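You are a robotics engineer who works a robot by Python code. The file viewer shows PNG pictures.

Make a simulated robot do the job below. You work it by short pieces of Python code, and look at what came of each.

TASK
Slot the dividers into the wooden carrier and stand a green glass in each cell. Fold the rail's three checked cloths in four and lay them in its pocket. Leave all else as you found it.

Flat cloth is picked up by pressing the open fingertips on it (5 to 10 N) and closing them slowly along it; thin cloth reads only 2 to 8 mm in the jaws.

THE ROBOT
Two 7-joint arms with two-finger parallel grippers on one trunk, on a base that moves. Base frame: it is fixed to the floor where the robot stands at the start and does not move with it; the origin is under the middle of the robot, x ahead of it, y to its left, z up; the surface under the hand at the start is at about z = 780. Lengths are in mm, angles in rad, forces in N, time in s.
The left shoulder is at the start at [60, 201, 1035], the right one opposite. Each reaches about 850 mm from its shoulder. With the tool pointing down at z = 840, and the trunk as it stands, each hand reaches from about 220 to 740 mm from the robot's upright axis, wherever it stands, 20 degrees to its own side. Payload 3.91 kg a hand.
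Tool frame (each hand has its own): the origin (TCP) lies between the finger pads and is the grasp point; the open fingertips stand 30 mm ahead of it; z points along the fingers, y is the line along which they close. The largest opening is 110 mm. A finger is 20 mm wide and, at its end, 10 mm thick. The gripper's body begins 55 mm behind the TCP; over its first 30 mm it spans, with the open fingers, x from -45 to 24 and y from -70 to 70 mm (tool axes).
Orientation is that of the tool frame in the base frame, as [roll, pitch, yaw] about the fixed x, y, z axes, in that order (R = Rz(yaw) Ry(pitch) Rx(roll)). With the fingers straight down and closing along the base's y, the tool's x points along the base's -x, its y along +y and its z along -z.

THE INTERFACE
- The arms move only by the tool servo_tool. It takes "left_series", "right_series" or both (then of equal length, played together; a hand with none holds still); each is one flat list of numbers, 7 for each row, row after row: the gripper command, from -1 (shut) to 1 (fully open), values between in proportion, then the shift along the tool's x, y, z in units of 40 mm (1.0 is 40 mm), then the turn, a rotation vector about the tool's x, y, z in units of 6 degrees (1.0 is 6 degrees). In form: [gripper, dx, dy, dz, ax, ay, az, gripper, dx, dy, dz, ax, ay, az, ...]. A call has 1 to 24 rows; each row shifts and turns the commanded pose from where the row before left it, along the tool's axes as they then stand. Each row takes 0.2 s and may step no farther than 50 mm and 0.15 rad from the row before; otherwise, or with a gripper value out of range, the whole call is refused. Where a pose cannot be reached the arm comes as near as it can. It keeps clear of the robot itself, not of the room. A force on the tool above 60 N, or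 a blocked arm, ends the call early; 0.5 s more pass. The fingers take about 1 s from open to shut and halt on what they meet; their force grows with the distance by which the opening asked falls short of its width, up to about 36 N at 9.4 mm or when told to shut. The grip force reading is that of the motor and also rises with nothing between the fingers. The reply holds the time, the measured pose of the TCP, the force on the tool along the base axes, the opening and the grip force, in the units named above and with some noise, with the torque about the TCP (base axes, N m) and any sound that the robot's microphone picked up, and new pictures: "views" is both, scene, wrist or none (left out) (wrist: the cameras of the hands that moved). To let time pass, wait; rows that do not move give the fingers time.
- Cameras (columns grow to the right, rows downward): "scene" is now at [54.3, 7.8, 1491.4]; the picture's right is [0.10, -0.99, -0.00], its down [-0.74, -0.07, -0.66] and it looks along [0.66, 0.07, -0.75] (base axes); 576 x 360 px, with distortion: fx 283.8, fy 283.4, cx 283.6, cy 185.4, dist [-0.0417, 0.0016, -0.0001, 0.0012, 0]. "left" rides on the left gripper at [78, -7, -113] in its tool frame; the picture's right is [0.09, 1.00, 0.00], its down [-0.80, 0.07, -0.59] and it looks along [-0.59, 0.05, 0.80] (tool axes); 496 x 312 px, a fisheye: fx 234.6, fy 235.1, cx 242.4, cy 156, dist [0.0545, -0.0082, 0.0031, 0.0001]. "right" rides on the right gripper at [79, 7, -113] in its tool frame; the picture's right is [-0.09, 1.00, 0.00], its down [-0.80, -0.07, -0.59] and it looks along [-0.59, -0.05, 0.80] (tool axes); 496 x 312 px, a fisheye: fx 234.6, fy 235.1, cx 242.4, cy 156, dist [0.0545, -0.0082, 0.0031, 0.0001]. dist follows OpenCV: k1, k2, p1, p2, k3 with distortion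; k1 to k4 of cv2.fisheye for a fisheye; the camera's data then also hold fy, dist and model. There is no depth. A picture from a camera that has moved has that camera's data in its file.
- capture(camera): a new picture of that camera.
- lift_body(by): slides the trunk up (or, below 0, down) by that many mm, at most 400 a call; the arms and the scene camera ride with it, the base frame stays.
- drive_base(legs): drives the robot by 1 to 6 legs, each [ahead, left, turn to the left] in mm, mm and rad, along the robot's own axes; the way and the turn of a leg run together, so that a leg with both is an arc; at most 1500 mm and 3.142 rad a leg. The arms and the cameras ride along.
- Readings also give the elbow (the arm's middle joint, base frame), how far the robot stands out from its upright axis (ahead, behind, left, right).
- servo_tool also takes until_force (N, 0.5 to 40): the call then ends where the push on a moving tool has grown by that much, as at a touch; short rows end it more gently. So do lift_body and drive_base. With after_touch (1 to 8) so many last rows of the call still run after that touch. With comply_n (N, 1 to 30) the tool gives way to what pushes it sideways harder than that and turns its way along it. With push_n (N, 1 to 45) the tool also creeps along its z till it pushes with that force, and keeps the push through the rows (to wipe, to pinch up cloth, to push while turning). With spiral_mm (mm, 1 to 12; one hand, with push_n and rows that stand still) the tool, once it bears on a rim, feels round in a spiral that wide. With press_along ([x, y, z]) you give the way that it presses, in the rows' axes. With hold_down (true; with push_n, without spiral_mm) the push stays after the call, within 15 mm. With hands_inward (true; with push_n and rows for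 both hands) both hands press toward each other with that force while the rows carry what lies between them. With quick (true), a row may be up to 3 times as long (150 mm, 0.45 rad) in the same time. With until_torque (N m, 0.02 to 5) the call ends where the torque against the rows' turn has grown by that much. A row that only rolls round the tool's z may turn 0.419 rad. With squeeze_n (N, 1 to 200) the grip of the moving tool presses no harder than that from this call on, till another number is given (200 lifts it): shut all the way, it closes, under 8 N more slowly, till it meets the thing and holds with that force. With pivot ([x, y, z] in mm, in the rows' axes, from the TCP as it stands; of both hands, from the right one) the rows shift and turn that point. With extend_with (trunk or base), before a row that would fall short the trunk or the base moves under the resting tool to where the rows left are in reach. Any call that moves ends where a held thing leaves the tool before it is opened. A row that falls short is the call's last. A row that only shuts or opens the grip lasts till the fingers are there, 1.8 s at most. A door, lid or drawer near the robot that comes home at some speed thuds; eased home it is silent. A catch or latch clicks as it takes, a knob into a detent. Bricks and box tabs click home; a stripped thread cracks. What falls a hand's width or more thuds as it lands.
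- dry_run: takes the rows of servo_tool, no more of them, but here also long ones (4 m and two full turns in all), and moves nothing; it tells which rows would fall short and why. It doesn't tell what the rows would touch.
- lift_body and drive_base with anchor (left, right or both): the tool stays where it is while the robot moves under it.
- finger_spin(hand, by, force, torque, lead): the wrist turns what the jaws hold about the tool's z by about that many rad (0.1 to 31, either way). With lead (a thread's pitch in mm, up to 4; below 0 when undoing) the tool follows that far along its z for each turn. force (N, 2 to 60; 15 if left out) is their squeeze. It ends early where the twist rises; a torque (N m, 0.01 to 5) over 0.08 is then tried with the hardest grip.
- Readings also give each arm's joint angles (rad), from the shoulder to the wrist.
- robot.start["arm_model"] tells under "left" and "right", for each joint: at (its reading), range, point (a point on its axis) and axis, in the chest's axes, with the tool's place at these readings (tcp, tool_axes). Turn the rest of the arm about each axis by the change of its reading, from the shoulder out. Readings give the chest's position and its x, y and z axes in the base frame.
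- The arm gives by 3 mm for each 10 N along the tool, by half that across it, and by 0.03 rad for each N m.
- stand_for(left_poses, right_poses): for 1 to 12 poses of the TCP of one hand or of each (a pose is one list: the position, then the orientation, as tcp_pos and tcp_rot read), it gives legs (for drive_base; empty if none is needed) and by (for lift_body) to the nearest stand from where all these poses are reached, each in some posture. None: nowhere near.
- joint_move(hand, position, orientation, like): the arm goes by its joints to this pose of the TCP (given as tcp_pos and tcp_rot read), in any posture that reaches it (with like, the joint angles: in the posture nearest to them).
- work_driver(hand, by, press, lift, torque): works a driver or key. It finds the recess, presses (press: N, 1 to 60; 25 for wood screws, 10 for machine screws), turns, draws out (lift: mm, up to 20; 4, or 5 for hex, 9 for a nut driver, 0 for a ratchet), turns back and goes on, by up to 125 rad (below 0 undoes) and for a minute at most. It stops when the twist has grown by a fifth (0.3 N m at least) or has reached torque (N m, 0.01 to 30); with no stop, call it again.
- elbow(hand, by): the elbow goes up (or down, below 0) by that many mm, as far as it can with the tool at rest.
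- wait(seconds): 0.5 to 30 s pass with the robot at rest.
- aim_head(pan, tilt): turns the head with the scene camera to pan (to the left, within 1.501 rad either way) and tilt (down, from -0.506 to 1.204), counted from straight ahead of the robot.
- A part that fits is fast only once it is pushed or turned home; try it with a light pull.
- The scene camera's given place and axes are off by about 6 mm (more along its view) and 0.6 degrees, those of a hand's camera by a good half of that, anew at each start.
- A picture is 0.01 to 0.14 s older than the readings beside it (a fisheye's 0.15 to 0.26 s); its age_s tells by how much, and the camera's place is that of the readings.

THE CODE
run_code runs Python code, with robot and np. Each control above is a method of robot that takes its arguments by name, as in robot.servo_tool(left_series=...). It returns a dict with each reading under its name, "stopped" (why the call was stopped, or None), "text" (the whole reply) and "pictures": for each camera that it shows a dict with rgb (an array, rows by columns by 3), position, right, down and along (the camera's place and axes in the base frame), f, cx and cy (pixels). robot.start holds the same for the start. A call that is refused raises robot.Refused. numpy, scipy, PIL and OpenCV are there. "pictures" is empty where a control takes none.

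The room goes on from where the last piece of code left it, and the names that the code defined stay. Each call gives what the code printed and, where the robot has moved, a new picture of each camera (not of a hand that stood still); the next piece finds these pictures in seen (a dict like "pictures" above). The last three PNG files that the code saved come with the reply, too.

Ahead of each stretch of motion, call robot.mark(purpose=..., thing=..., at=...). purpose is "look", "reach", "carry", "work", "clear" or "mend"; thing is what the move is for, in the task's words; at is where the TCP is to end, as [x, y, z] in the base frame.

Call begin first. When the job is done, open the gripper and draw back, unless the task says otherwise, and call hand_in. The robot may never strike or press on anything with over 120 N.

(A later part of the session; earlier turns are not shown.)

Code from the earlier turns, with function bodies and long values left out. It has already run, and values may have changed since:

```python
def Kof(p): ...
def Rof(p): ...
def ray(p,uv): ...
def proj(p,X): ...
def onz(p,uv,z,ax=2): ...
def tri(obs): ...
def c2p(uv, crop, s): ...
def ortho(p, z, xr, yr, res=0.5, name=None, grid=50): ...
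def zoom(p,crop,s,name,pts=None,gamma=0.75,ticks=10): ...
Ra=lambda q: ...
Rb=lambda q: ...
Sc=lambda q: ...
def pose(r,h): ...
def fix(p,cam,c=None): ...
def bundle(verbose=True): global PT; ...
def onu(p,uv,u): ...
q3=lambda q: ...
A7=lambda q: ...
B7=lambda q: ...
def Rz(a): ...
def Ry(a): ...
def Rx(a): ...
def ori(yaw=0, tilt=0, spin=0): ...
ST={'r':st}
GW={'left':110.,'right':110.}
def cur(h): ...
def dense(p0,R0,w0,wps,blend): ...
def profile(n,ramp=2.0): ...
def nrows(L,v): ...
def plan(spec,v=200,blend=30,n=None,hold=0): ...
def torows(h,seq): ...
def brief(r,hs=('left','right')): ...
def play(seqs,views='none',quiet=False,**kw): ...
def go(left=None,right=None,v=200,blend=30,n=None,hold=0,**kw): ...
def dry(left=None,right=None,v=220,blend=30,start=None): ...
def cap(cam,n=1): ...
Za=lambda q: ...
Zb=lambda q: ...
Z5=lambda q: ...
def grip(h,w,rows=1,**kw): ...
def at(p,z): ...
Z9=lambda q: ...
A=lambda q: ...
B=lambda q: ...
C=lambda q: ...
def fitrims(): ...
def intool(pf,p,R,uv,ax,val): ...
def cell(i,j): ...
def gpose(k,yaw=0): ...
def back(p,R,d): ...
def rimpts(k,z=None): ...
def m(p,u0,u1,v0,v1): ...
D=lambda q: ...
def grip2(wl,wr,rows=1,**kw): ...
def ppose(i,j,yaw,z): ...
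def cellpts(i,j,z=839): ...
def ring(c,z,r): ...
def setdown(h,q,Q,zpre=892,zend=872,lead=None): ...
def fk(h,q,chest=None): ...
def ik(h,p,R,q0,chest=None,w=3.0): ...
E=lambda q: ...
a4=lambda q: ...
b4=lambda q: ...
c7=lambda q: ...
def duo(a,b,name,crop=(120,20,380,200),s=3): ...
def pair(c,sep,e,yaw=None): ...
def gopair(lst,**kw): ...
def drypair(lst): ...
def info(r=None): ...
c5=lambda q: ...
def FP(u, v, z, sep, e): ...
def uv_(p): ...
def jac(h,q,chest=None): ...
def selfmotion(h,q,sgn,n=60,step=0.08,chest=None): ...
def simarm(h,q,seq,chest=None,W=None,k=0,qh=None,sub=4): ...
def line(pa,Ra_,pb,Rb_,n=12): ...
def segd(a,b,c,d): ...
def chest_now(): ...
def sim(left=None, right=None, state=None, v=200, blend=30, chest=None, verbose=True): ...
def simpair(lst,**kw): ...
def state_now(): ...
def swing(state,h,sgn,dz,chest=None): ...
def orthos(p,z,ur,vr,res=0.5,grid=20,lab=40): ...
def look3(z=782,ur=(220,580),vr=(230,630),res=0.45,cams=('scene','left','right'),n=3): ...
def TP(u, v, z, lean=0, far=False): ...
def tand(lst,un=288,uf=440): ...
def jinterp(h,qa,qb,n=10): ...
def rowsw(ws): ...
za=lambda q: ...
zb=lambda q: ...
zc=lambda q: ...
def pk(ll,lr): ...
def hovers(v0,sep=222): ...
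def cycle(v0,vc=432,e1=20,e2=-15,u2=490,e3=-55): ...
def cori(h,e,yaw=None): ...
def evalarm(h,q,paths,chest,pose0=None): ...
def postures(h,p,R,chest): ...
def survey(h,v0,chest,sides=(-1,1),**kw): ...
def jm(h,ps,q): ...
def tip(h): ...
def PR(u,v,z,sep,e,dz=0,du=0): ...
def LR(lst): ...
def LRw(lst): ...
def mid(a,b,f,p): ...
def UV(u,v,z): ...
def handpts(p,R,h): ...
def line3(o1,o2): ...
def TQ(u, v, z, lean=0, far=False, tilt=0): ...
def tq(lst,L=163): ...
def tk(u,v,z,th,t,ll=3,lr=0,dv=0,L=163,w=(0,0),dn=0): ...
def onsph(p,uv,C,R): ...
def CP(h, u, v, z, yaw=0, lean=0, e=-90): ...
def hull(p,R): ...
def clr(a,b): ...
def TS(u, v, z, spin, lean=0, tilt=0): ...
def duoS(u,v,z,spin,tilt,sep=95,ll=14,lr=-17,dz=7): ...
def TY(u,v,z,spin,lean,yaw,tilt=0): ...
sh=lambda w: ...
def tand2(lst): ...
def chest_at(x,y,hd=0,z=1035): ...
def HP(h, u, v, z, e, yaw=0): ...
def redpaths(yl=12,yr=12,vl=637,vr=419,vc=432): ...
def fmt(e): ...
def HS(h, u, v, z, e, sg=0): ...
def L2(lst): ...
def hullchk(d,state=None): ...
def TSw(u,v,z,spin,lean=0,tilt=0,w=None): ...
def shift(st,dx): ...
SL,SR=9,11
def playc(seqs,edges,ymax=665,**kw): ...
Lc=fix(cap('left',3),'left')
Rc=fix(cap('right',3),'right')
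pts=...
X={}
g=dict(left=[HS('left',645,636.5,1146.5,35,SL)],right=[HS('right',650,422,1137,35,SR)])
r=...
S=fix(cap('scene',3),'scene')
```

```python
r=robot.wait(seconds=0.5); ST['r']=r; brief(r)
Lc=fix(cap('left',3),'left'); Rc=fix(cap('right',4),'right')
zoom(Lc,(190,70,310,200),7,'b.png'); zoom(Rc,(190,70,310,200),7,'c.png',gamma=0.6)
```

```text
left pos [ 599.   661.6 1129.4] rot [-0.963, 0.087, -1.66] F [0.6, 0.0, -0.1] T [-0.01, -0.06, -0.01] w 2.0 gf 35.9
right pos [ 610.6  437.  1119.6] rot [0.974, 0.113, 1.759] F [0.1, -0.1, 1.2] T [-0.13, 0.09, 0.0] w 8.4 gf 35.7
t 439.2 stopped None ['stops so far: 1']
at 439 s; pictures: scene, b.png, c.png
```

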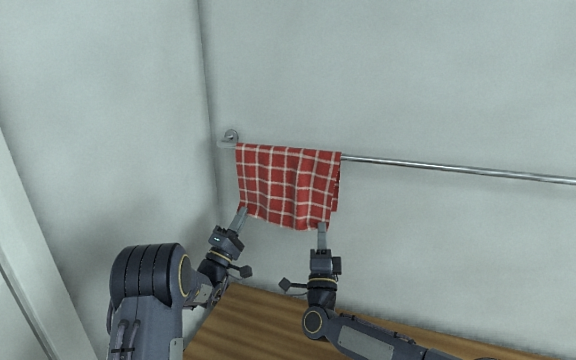

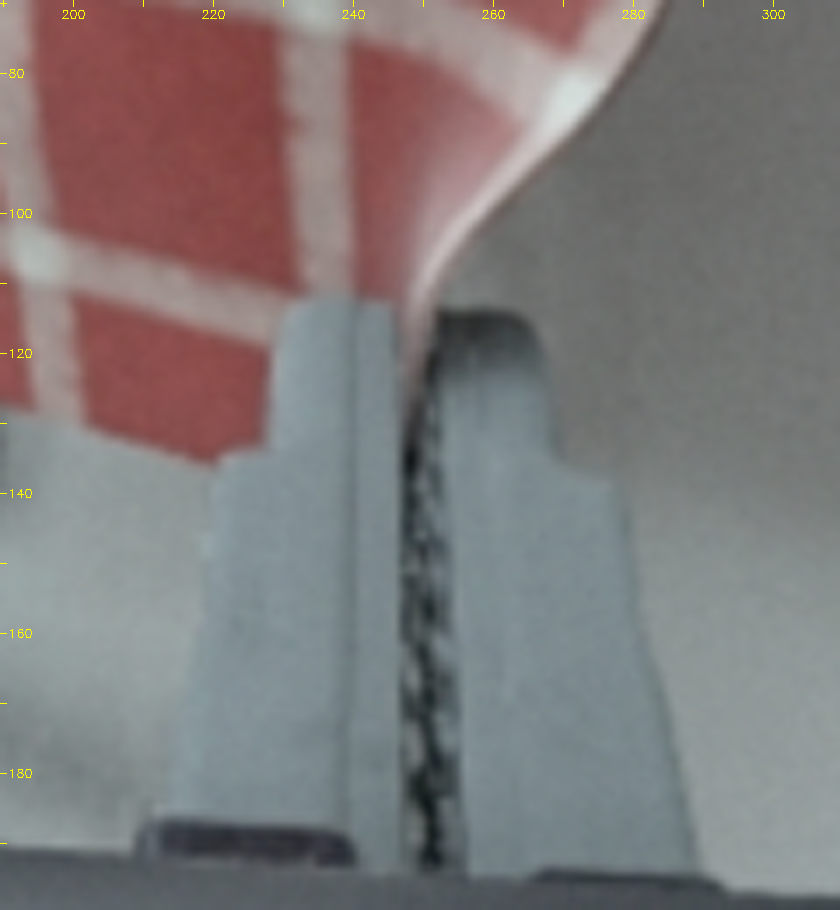

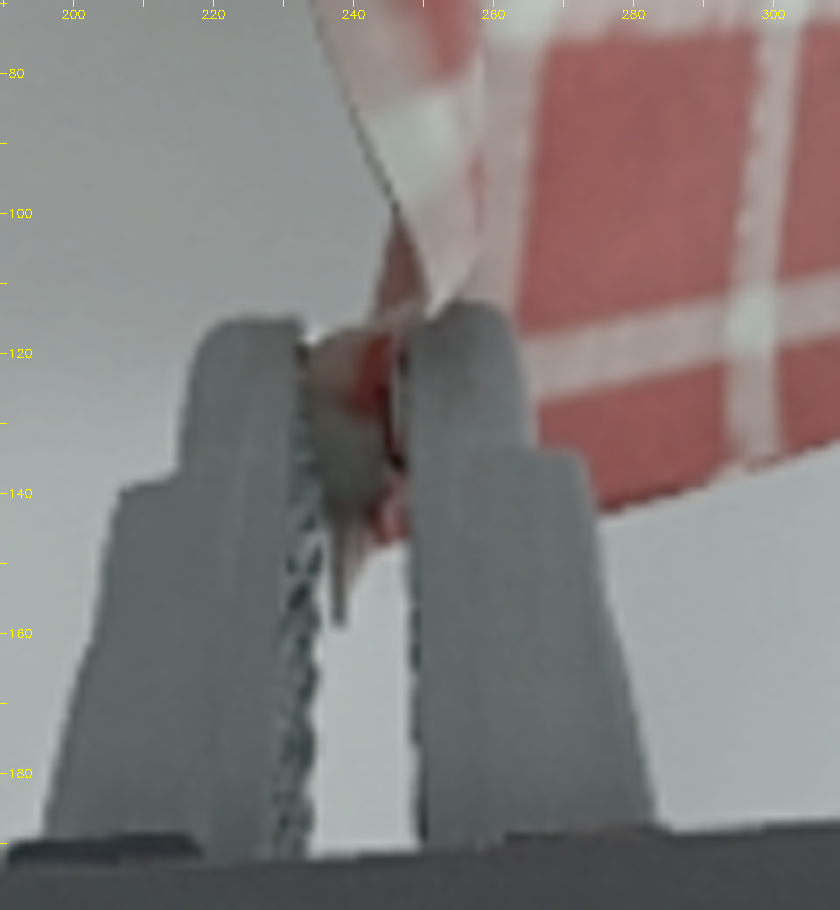

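```python
robot.mark(purpose='mend',thing='red checked cloth (right corner pleated in the jaws)',at=pose(ST['r'],'right')[0].round().tolist())
r=grip2(None,34,rows=2)
Rc=fix(cap('right',4),'right'); zoom(Rc,(190,60,310,190),7,'c.png',gamma=0.6)
S=fix(cap('scene',3),'scene'); zoom(S,(285,190,355,260),12,'a.png')
```

```text
right pos [ 610.7  437.4 1119.5] rot [0.976, 0.113, 1.759] F [-0.5, -0.3, 1.1] T [-0.13, 0.12, -0.01] w 34.2 gf 0.0
t 440.1 stopped None ["right joints allow a turn about the tool's z of: [2.967, -4.712]", 'stops so far: 1']
at 441 s; pictures: scene, right, c.png, a.png
```

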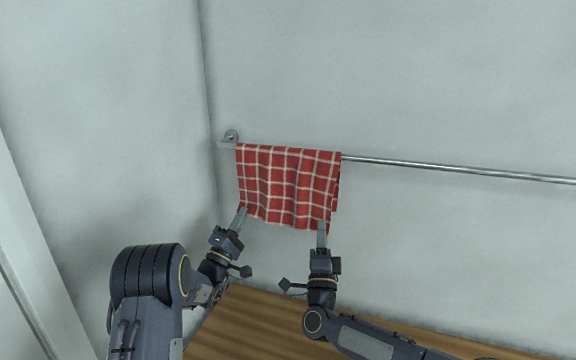

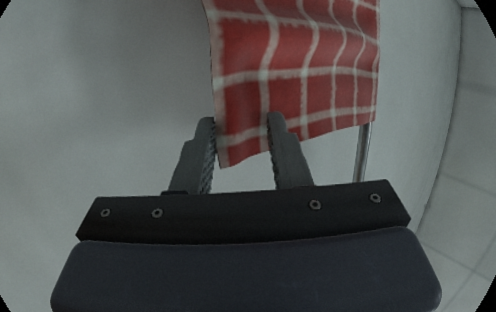

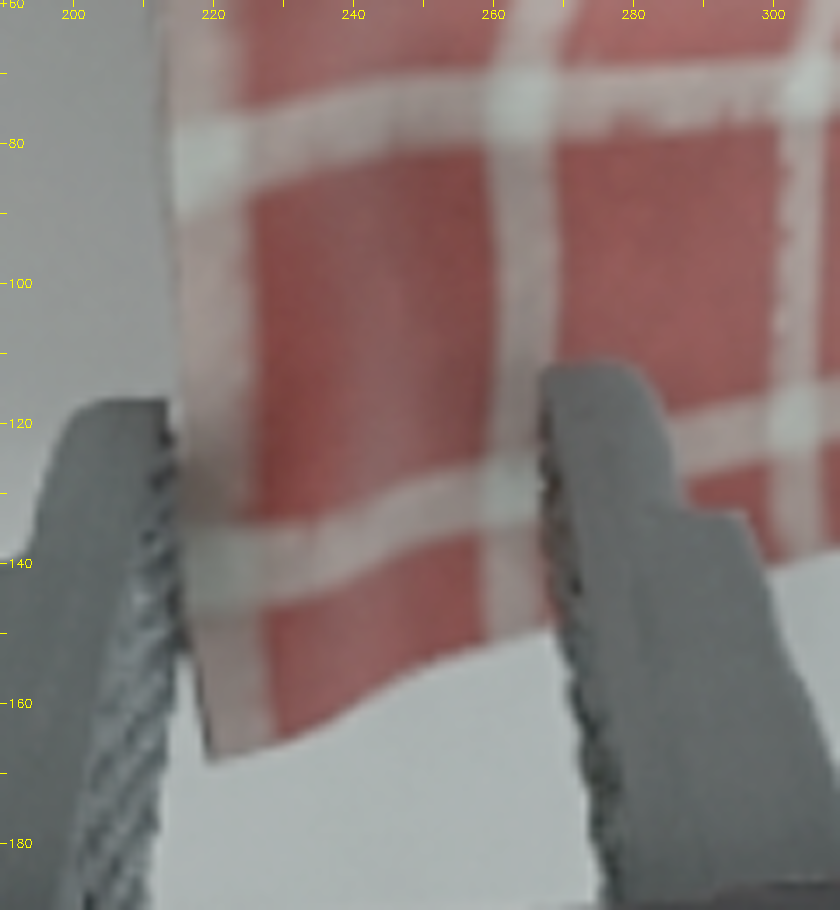

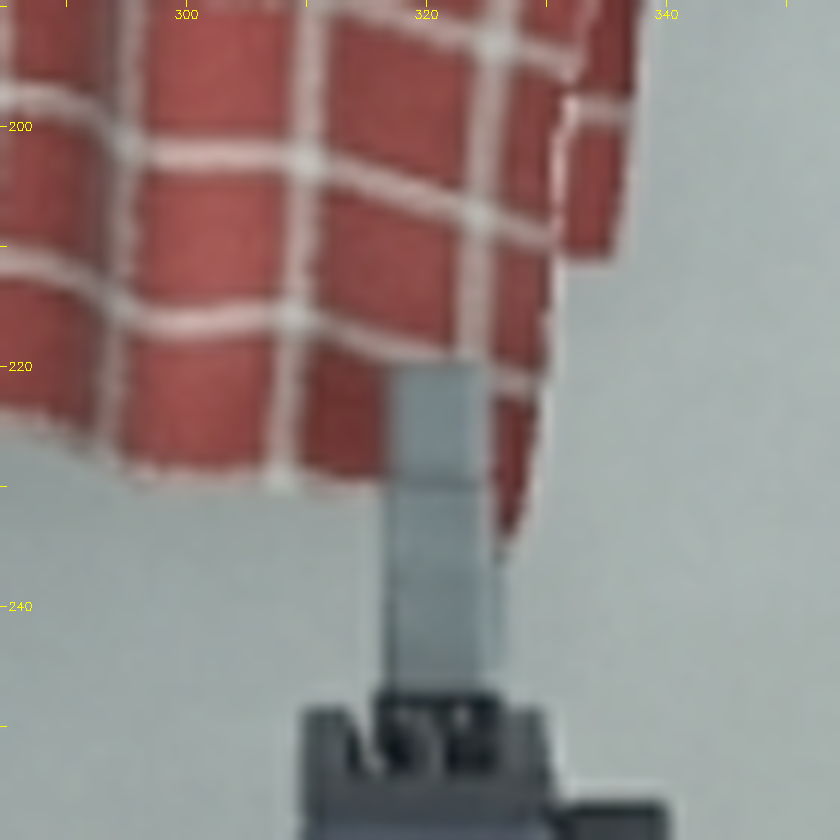

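```python
g=dict(right=[HS('right',652,423,1133,54,SR)+(34,)])
sim(**g)
robot.mark(purpose='mend',thing='red checked cloth (regrip right corner)',at=g['right'][0][0].round().tolist())
r=go(**g,v=160)
r=robot.servo_tool(right_series=rowsw([26,18,10,0,0])); ST['r']=r; GW['right']=0; brief(r)
Rc=fix(cap('right',4),'right'); zoom(Rc,(190,60,310,190),7,'c.png',gamma=0.6)
S=fix(cap('scene',3),'scene'); zoom(S,(205,130,355,280),6,'a.png')
```

```text
r q [-0.22, 1.63, 0.77, 0.8, -0.86, -1.33, 0.72] minmargin 0.43 j2 E [331.0, 152.0, 1043.0] Ey[114,152] Ezmin 1042 Exmax 334 W [501.0, 396.0, 948.0] dqmax 0.12 err 2
  arms apart 243, rows 5
right pos [ 620.2  439.7 1109. ] rot [0.633, 0.15, 1.721] F [-0.4, -0.3, 1.2] T [-0.15, 0.09, -0.02] w 34.2 gf 0.1
t 442.4 stopped None ["right joints allow a turn about the tool's z of: [2.269, -4.014]", 'stops so far: 1']
left pos [ 599.   661.6 1129.4] rot [-0.963, 0.087, -1.66] F [0.8, -0.1, -0.1] T [-0.03, -0.08, 0.0] w 2.0 gf 36.2
right pos [ 620.3  438.2 1109.7] rot [0.637, 0.154, 1.721] F [-0.3, -0.5, 1.0] T [-0.17, 0.07, -0.01] w 7.8 gf 25.8
t 444.1 stopped None ["right joints allow a turn about the tool's z of: [2.269, -4.014]", 'stops so far: 1']
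at 444 s; pictures: scene, right, c.png, a.png
```

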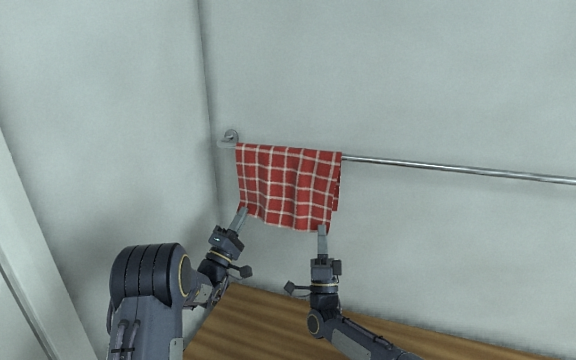

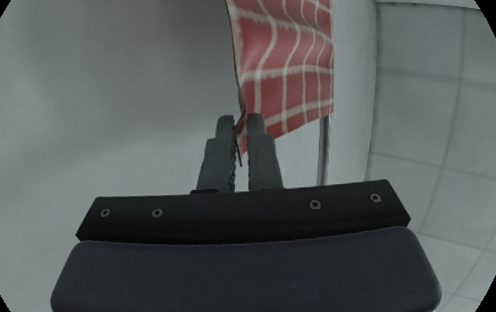

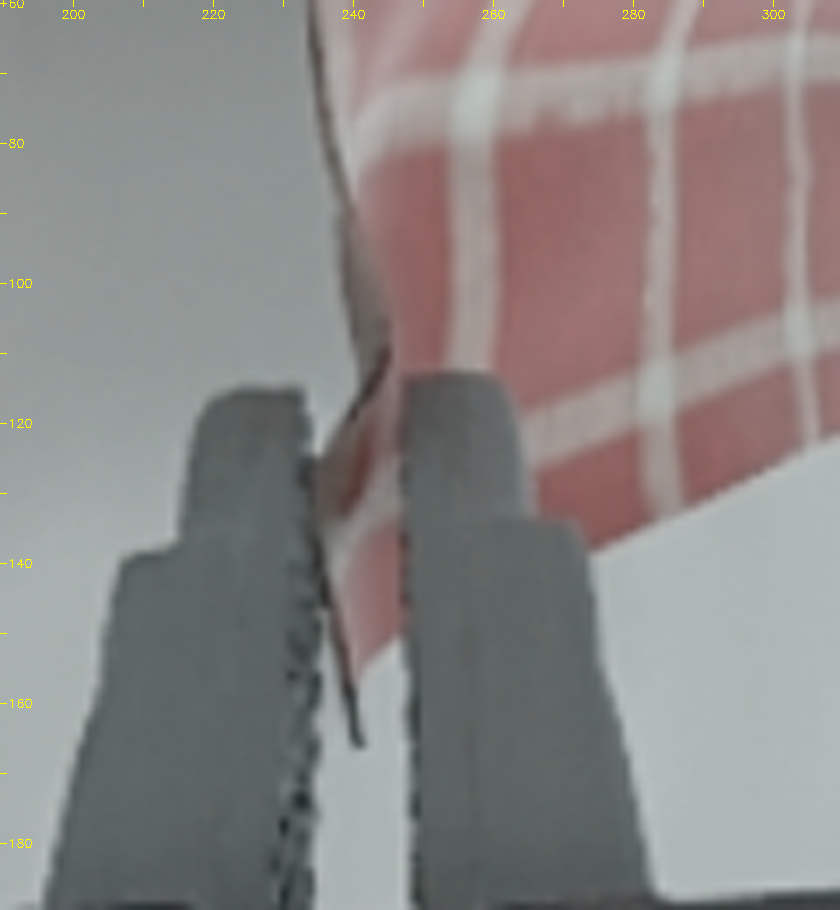

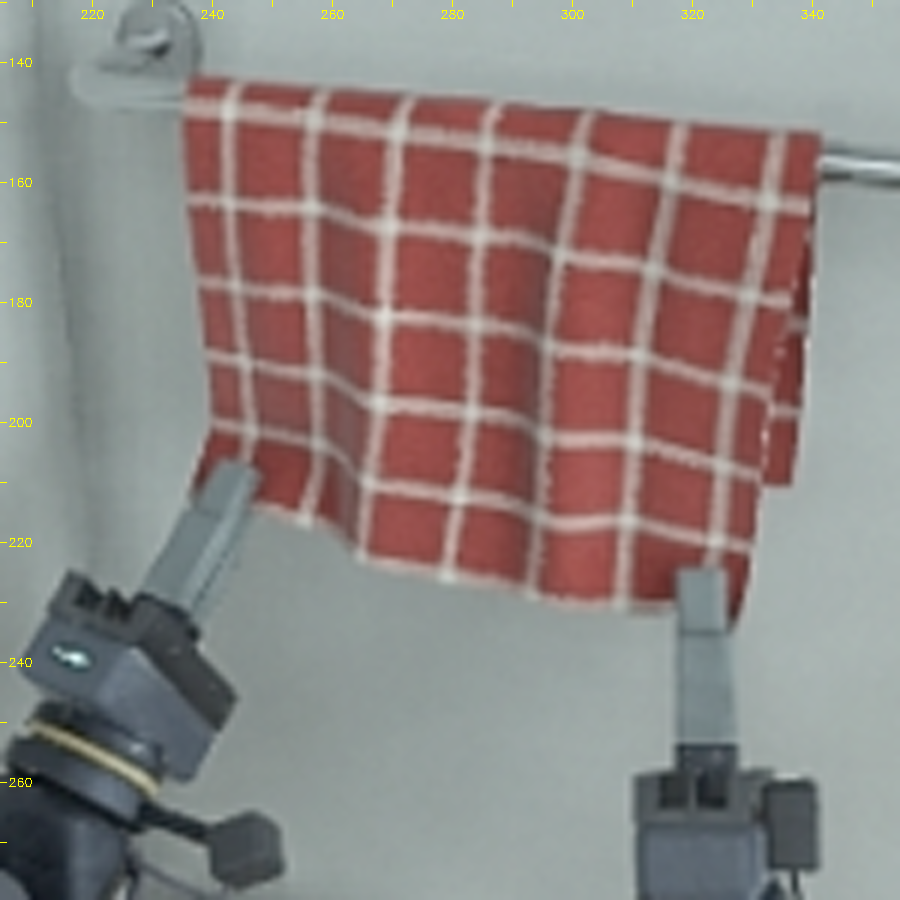

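```python
pull=dict(left=[HS('left',575,620,1185,22,12),HS('left',524,585,1235,-5,16)],right=[HS('right',575,398,1183,28,12),HS('right',524,357,1235,-5,13)])
st3=sim(**pull); hullchk(pull); r=dry(**pull)
if 'every row' in r['text']:
    robot.mark(purpose='carry',thing='red checked cloth (off the rail)',at=pull['left'][-1][0].round().tolist())
    r=go(**pull,v=170); info()
S=fix(cap('scene',3),'scene'); zoom(S,(150,100,400,300),4,'a.png')
```

```text
l q [-0.13, -0.06, -0.44, 1.84, 1.61, 0.49, -0.48] minmargin 0.25 j5 E [-16.0, 600.0, 1350.0] Ey[593,602] Ezmin 1256 Exmax 227 W [275.0, 660.0, 1256.0] dqmax 0.19 err 2
  r q [0.02, 0.96, 1.4, 1.7, 0.72, -1.31, -0.15] minmargin 0.48 j2 E [278.0, 5.0, 1214.0] Ey[5,137] Ezmin 1055 Exmax 334 W [284.0, 314.0, 1257.0] dqmax 0.22 err 2
  arms apart 247, rows 11
  hands clr min 63 at 0 / 11 vmax 725 umax 670 zmin 893
every row is in reach
left pos [ 474.7  609.6 1238.1] rot [-1.653, -0.021, -1.819] F [0.6, 0.2, -0.3] T [-0.02, -0.07, -0.04] w 2.0 gf 36.0
right pos [ 482.2  367.9 1235.9] rot [1.651, -0.021, 1.826] F [-0.5, 0.1, 0.7] T [-0.08, 0.06, -0.06] w 2.2 gf 6.0
t 447.5 stopped None ["left joints allow a turn about the tool's z of: [2.443, -3.491]", "right joints allow a turn about the tool's z of: [4.189, -3.316]", 'stops so far: 1']
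J [-0.126, -0.056, -0.436, 1.838, 1.611, 0.503, -0.485] [0.021, 0.99, 1.415, 1.7, 0.689, -1.326, -0.154] E [-16.0, 598.0, 1351.0] [282.0, 6.0, 1207.0] base [-60.3, 278.2, -0.008] out [570.0, 290.0, 440.0, 330.0] chest [-57.6, 279.4, 1034.3]
at 448 s; pictures: scene, right, left, a.png
```

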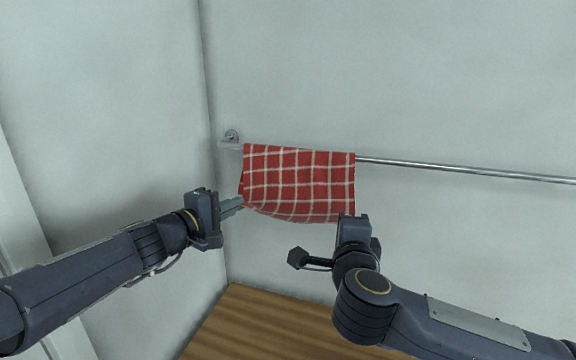

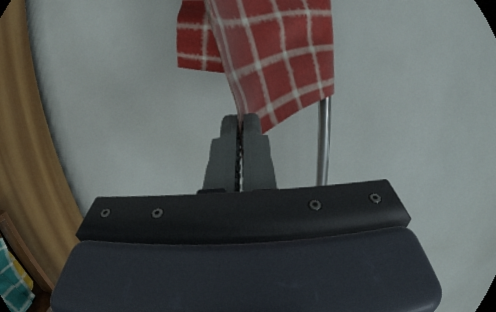

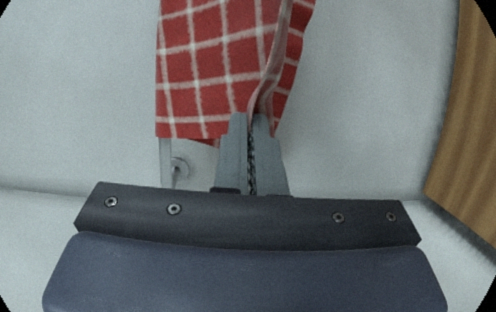

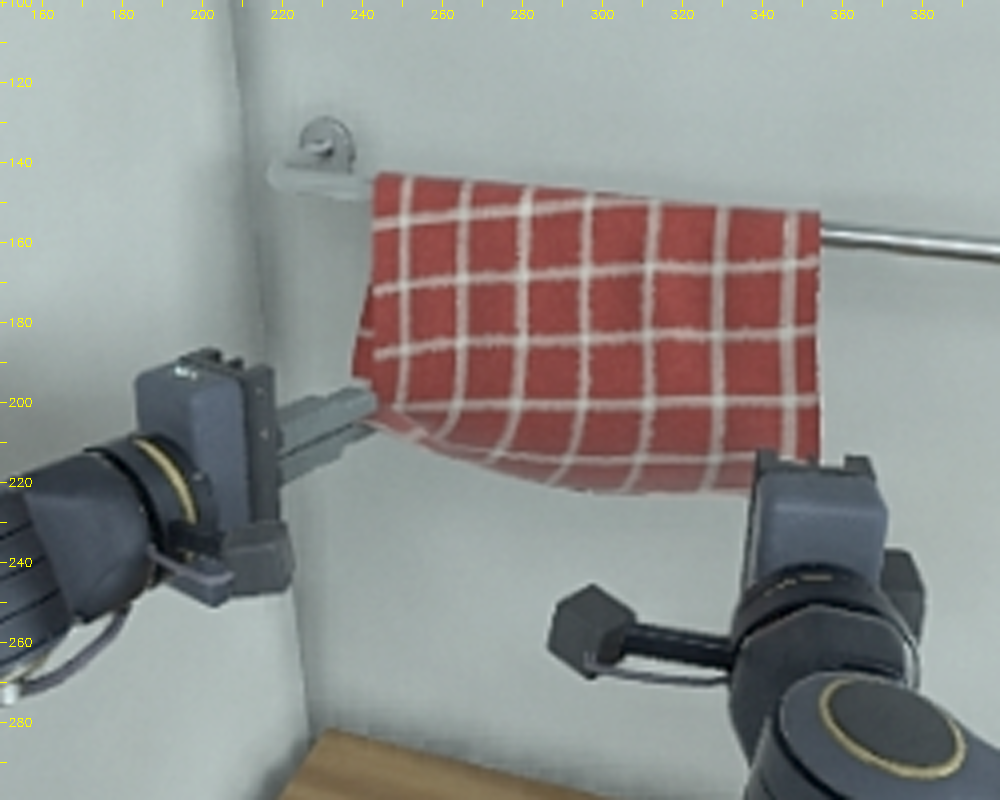

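```python
r=robot.wait(seconds=0.5); ST['r']=r; brief(r); print(GW)
Rc=fix(cap('right',4),'right'); zoom(Rc,(190,60,310,190),7,'c.png',gamma=0.6)
Lc=fix(cap('left',4),'left'); zoom(Lc,(190,60,310,190),7,'b.png',gamma=0.6)
```

```text
left pos [ 474.7  609.6 1238.1] rot [-1.653, -0.021, -1.819] F [0.6, 0.2, -0.3] T [-0.01, -0.07, -0.05] w 2.0 gf 36.3
right pos [ 482.2  367.9 1236. ] rot [1.651, -0.021, 1.826] F [-0.4, -0.1, 0.7] T [-0.08, 0.07, -0.03] w 2.2 gf 5.6
t 448.2 stopped None ['stops so far: 1']
{'left': 0, 'right': 0}
at 448 s; pictures: scene, c.png, b.png
```

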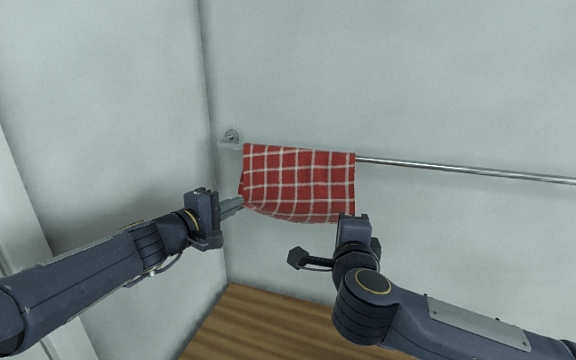

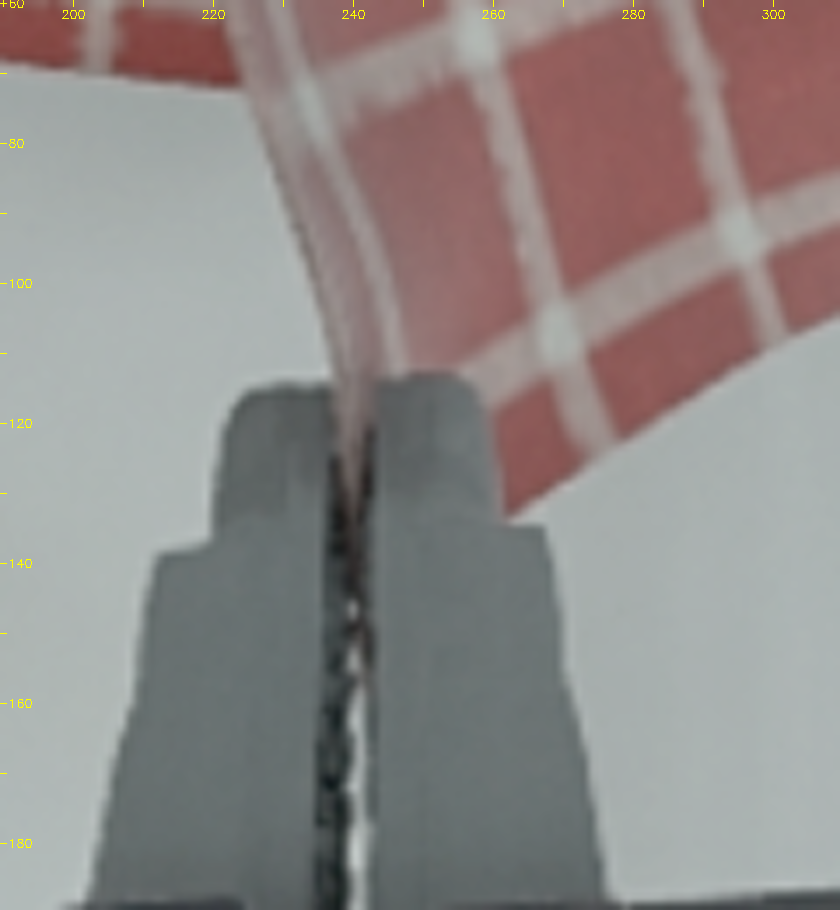

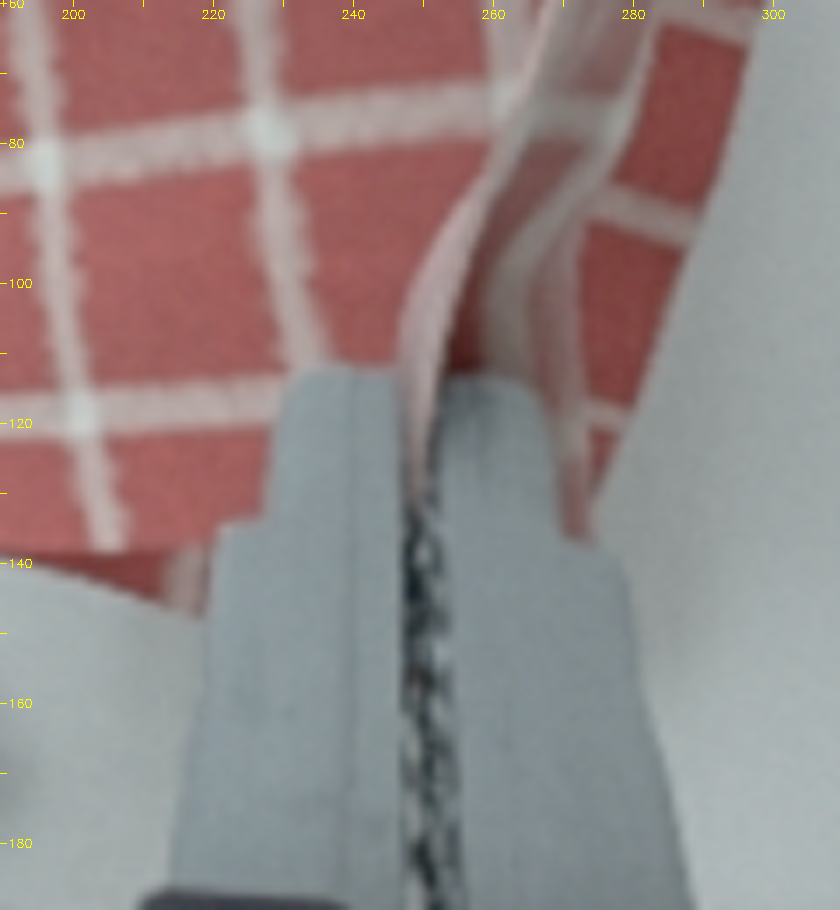

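```python
robot.mark(purpose='carry',thing='red checked cloth (off the rail)',at=[246,611,1238])
r=robot.drive_base(legs=[[-229,0,0]]); ST['r']=r; brief(r); info()
S=fix(cap('scene',3),'scene'); zoom(S,(120,80,440,360),3,'a.png',ticks=20)
```

```text
left pos [ 242.2  610.2 1238.2] rot [-1.653, -0.021, -1.82] F [0.8, 0.1, -0.2] T [-0.01, -0.04, -0.05] w 2.0 gf 35.7
right pos [ 249.4  368.4 1236.1] rot [1.651, -0.021, 1.826] F [-0.3, -0.3, 0.5] T [-0.08, 0.08, 0.01] w 2.2 gf 6.2
t 450.3 stopped None ['stops so far: 1']
J [-0.126, -0.056, -0.436, 1.838, 1.611, 0.503, -0.485] [0.021, 0.99, 1.415, 1.7, 0.689, -1.326, -0.154] E [-248.0, 599.0, 1351.0] [49.0, 7.0, 1207.0] base [-291.5, 281.8, -0.01] out [570.0, 290.0, 440.0, 330.0] chest [-290.5, 280.7, 1034.3]
at 451 s; pictures: scene, right, left, a.png
```

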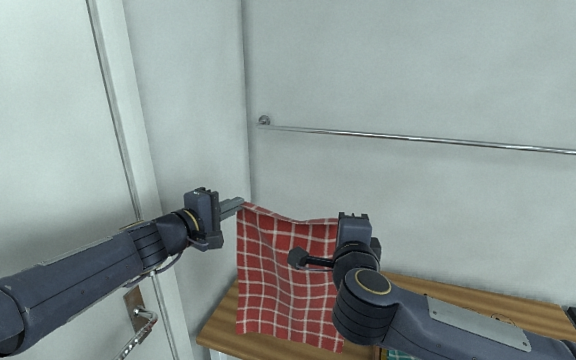

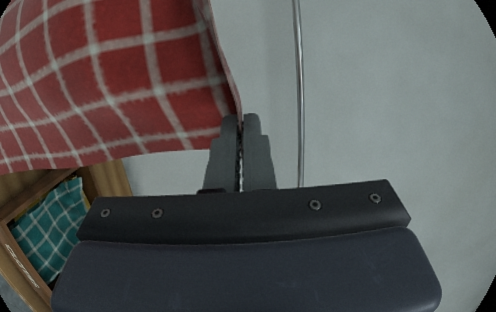

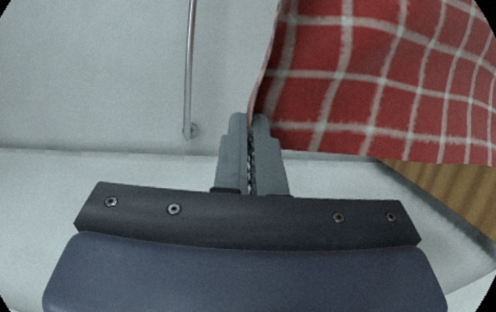

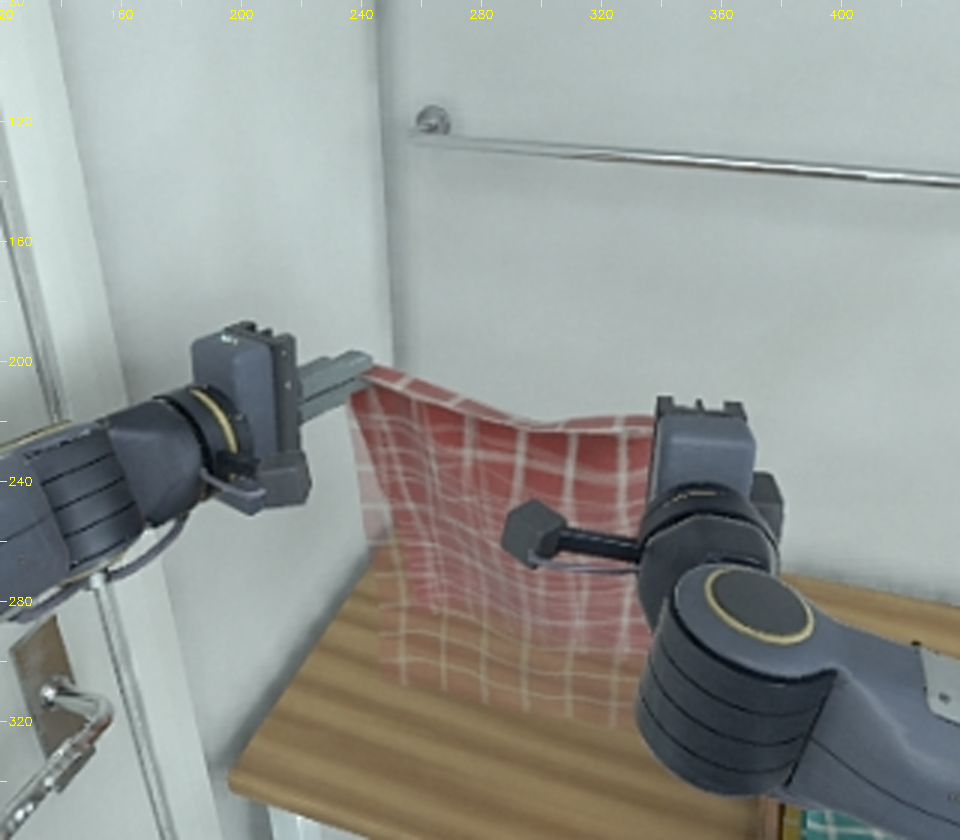

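```python
robot.mark(purpose='carry',thing='red checked cloth (to the table)',at=[440,566,1198])
r=robot.drive_base(legs=[[198,0,0]]); ST['r']=r; info()
s_=L2([(480,560,327,1228,-42,16,12),(472,549,315,1182,-54,SL+2,SR)])
sim(**s_); hullchk(s_); r=dry(**s_)
if 'every row' in r['text']:
    r=go(**s_,v=170); info()
    r=robot.aim_head(pan=0.25,tilt=0.75); ST['r']=r
S=fix(cap('scene',1),'scene'); zoom(S,(140,40,440,300),3,'a.png',ticks=20)
```

```text
J [-0.126, -0.054, -0.436, 1.838, 1.611, 0.503, -0.485] [0.021, 0.99, 1.415, 1.7, 0.689, -1.326, -0.154] E [-48.0, 597.0, 1351.0] [248.0, 5.0, 1207.0] base [-91.6, 274.8, -0.014] out [570.0, 290.0, 440.0, 330.0] chest [-90.2, 279.3, 1034.2]
  l q [-0.13, 0.1, -0.16, 1.4, -0.1, 1.01, 1.44] minmargin 0.83 j4 E [3.0, 592.0, 1351.0] Ey[592,599] Ezmin 1349 Exmax 3 W [314.0, 605.0, 1369.0] dqmax 0.41 err 2
  r q [-0.04, 1.01, 1.6, 1.23, 1.49, -1.68, -0.55] minmargin 0.33 j6 E [252.0, 25.0, 1208.0] Ey[5,25] Ezmin 1207 Exmax 252 W [325.0, 282.0, 1369.0] dqmax 0.13 err 2
  arms apart 265, rows 10
  hands clr min 87 at 9 / 10 vmax 707 umax 503 zmin 1161
every row is in reach
left pos [ 435.2  570.2 1206.3] rot [-2.501, -0.152, -1.653] F [0.2, -0.2, -0.2] T [-0.03, -0.03, -0.02] w 2.0 gf 35.8
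right pos [ 443.2  324.9 1205.6] rot [2.501, -0.154, 1.721] F [-0.1, 0.2, 0.6] T [-0.02, 0.04, 0.0] w 2.2 gf 5.9
t 456.5 stopped None ["left joints allow a turn about the tool's z of: [4.363, -1.571]", "right joints allow a turn about the tool's z of: [3.491, -2.443]", 'stops so far: 1']
J [-0.134, 0.094, -0.166, 1.407, -0.103, 1.009, 1.435] [-0.04, 0.998, 1.588, 1.234, 1.501, -1.663, -0.545] E [1.0, 591.0, 1352.0] [249.0, 22.0, 1210.0] base [-91.8, 274.8, -0.014] out [560.0, 290.0, 380.0, 330.0] chest [-90.4, 279.2, 1034.3]
at 458 s; pictures: scene, right, left, a.png
```

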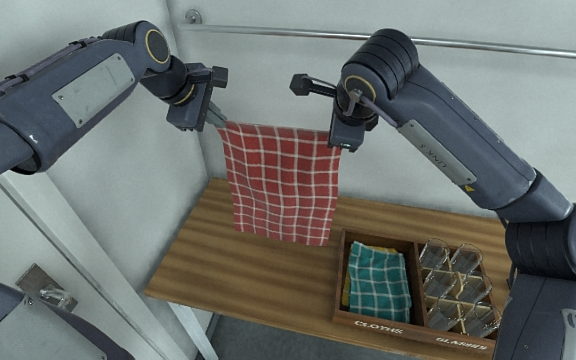

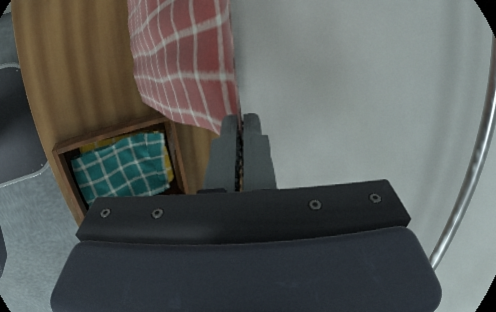

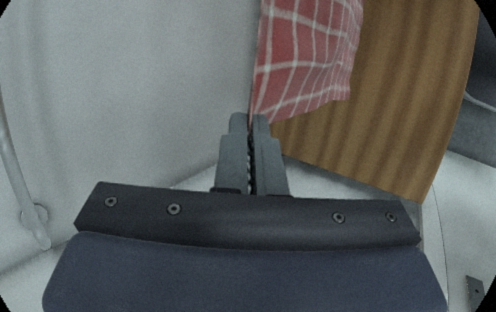

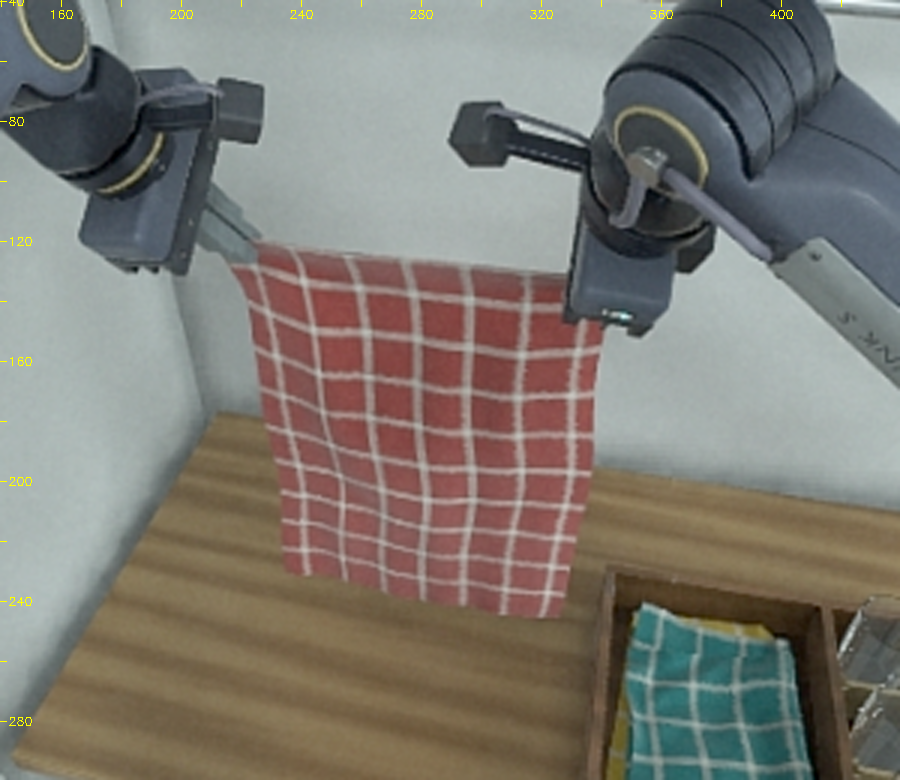

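```python
r=robot.wait(seconds=1.5); ST['r']=r
S=fix(cap('scene',1),'scene'); Lc=fix(cap('left',1),'left'); Rc=fix(cap('right',1),'right')
zoom(S,(200,105,360,255),7,'a.png'); zoom(Lc,(230,0,380,150),6,'b.png'); zoom(Rc,(110,0,260,150),6,'c.png')
print(uv_(tip('left')),uv_(tip('right')))
```

```text
[ 472.1  549.8 1181.6] [ 471.8  315.1 1181.9]
at 459 s; pictures: scene, a.png, b.png, c.png
```

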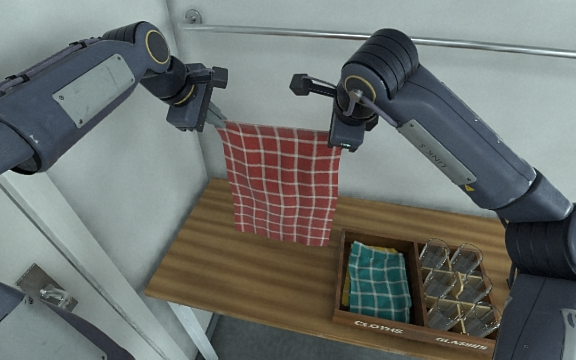

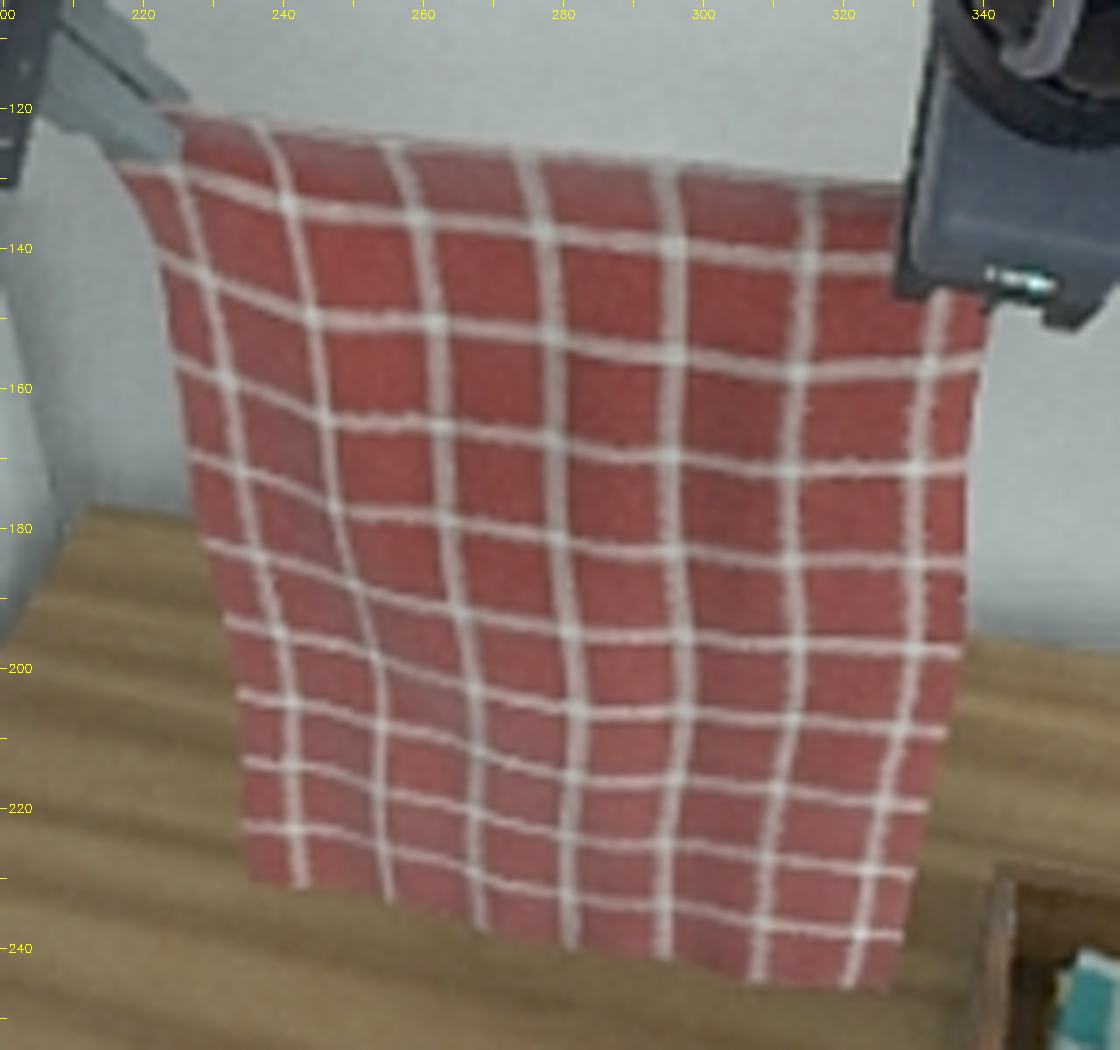

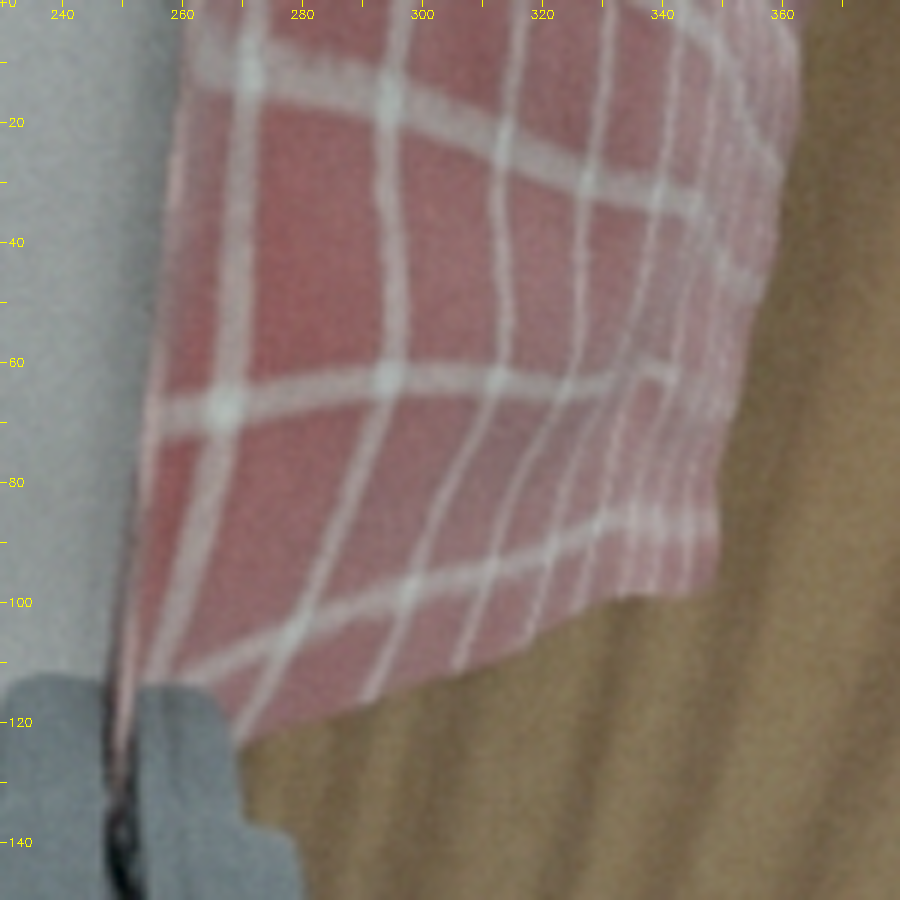

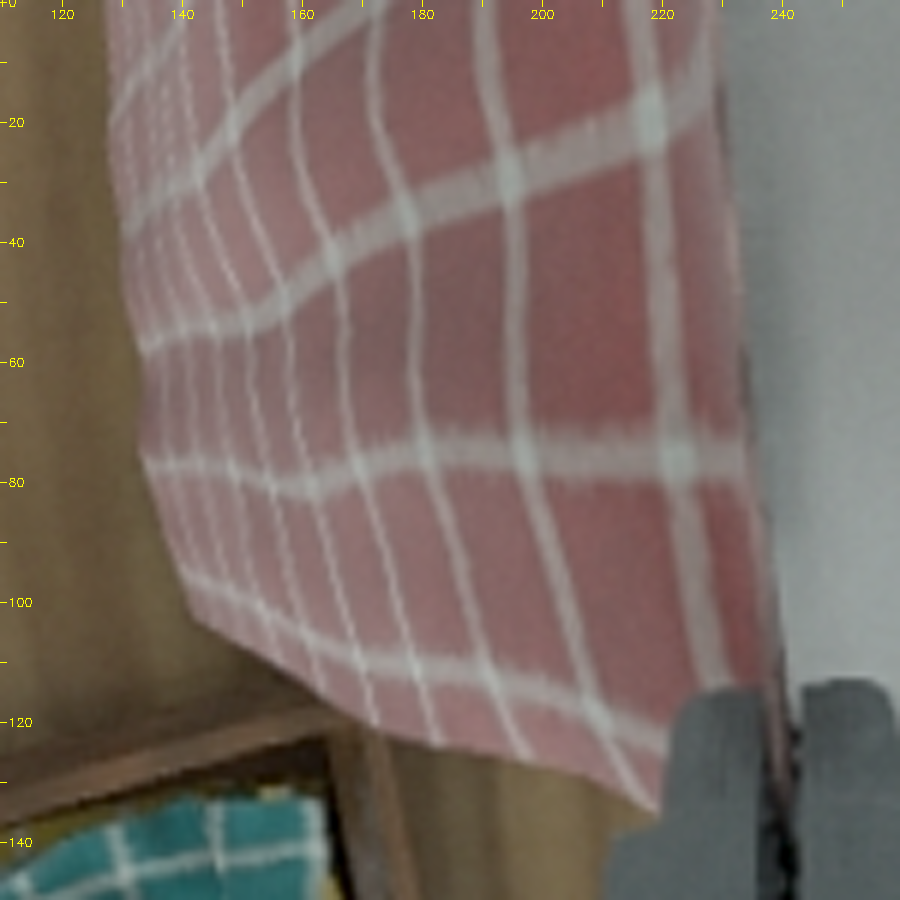

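```python
pts={'L s1 x2':[(S,(229,144.3)),(Lc,(279,105))],'L s1 x3':[(S,(231.8,158.7)),(Lc,(297.8,97.7))],'L s2 x1':[(S,(241,133.8)),(Lc,(267,68))],'L s2 x2':[(S,(244.2,149.8)),(Lc,(294.5,62.7))],
'L s1 hem':[(S,(242.5,231.2)),(Lc,(349.5,87))],
'R s1 x2':[(S,(332.3,156.6)),(Rc,(209.2,118.5))],'R s1 x3':[(S,(330.5,171.3)),(Rc,(191.7,112.7))],'R s2 x1':[(S,(315,141.6)),(Rc,(222.5,76.7))],'R s2 x2':[(S,(313.6,157.7)),(Rc,(197,75.5))],
'R s1 hem':[(S,(320.7,245.5)),(Rc,(140,95))]}
X={}
for k,o in pts.items():
    X[k],e=tri(o); h='left' if k[0]=='L' else 'right'; p,R=pose(ST['r'],h); print(k,uv_(X[k]).round(1),e,'tool',(R.T@(X[k]-p)).round(1),'dist tip %.1f'%np.linalg.norm(X[k]-tip(h)))
```

```text
L s1 x2 [ 478.2  544.3 1124.2] [0.47, 1.22] tool [-4. 29. 80.] dist tip 58.0
L s1 x3 [ 477.3  542.3 1084. ] [0.29, 0.67] tool [ -8.   53.5 111.8] dist tip 98.1
L s2 x1 [ 475.7  511.2 1157.6] [0.61, 1.83] tool [33.8 11.2 58.4] dist tip 45.6
L s2 x2 [ 471.5  506.3 1118.8] [0.48, 1.26] tool [33.3 37.5 87.6] dist tip 76.4
L s1 hem [475.3 545.7 809.2] [0.49, 0.72] tool [-52.7 217.5 327.8] dist tip 372.5
R s1 x2 [ 473.8  310.  1128.4] [0.46, 1.07] tool [-13.4 -30.   72.6] dist tip 53.8
R s1 x3 [ 473.8  309.3 1088. ] [0.34, 0.71] tool [-20.3 -53.9 104.5] dist tip 94.1
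R s2 x1 [ 472.4  348.6 1162.3] [0.19, 0.53] tool [ 29.8 -11.   52.3] dist tip 38.9
R s2 x2 [ 470.4  348.9 1122.2] [0.32, 0.79] tool [ 24.2 -36.3  83. ] dist tip 68.7
R s1 hem [472.6 307.2 810.3] [0.14, 0.2] tool [ -64.9 -218.8  323.4] dist tip 371.7
at 459 s; pictures: none, as the robot has not moved
```

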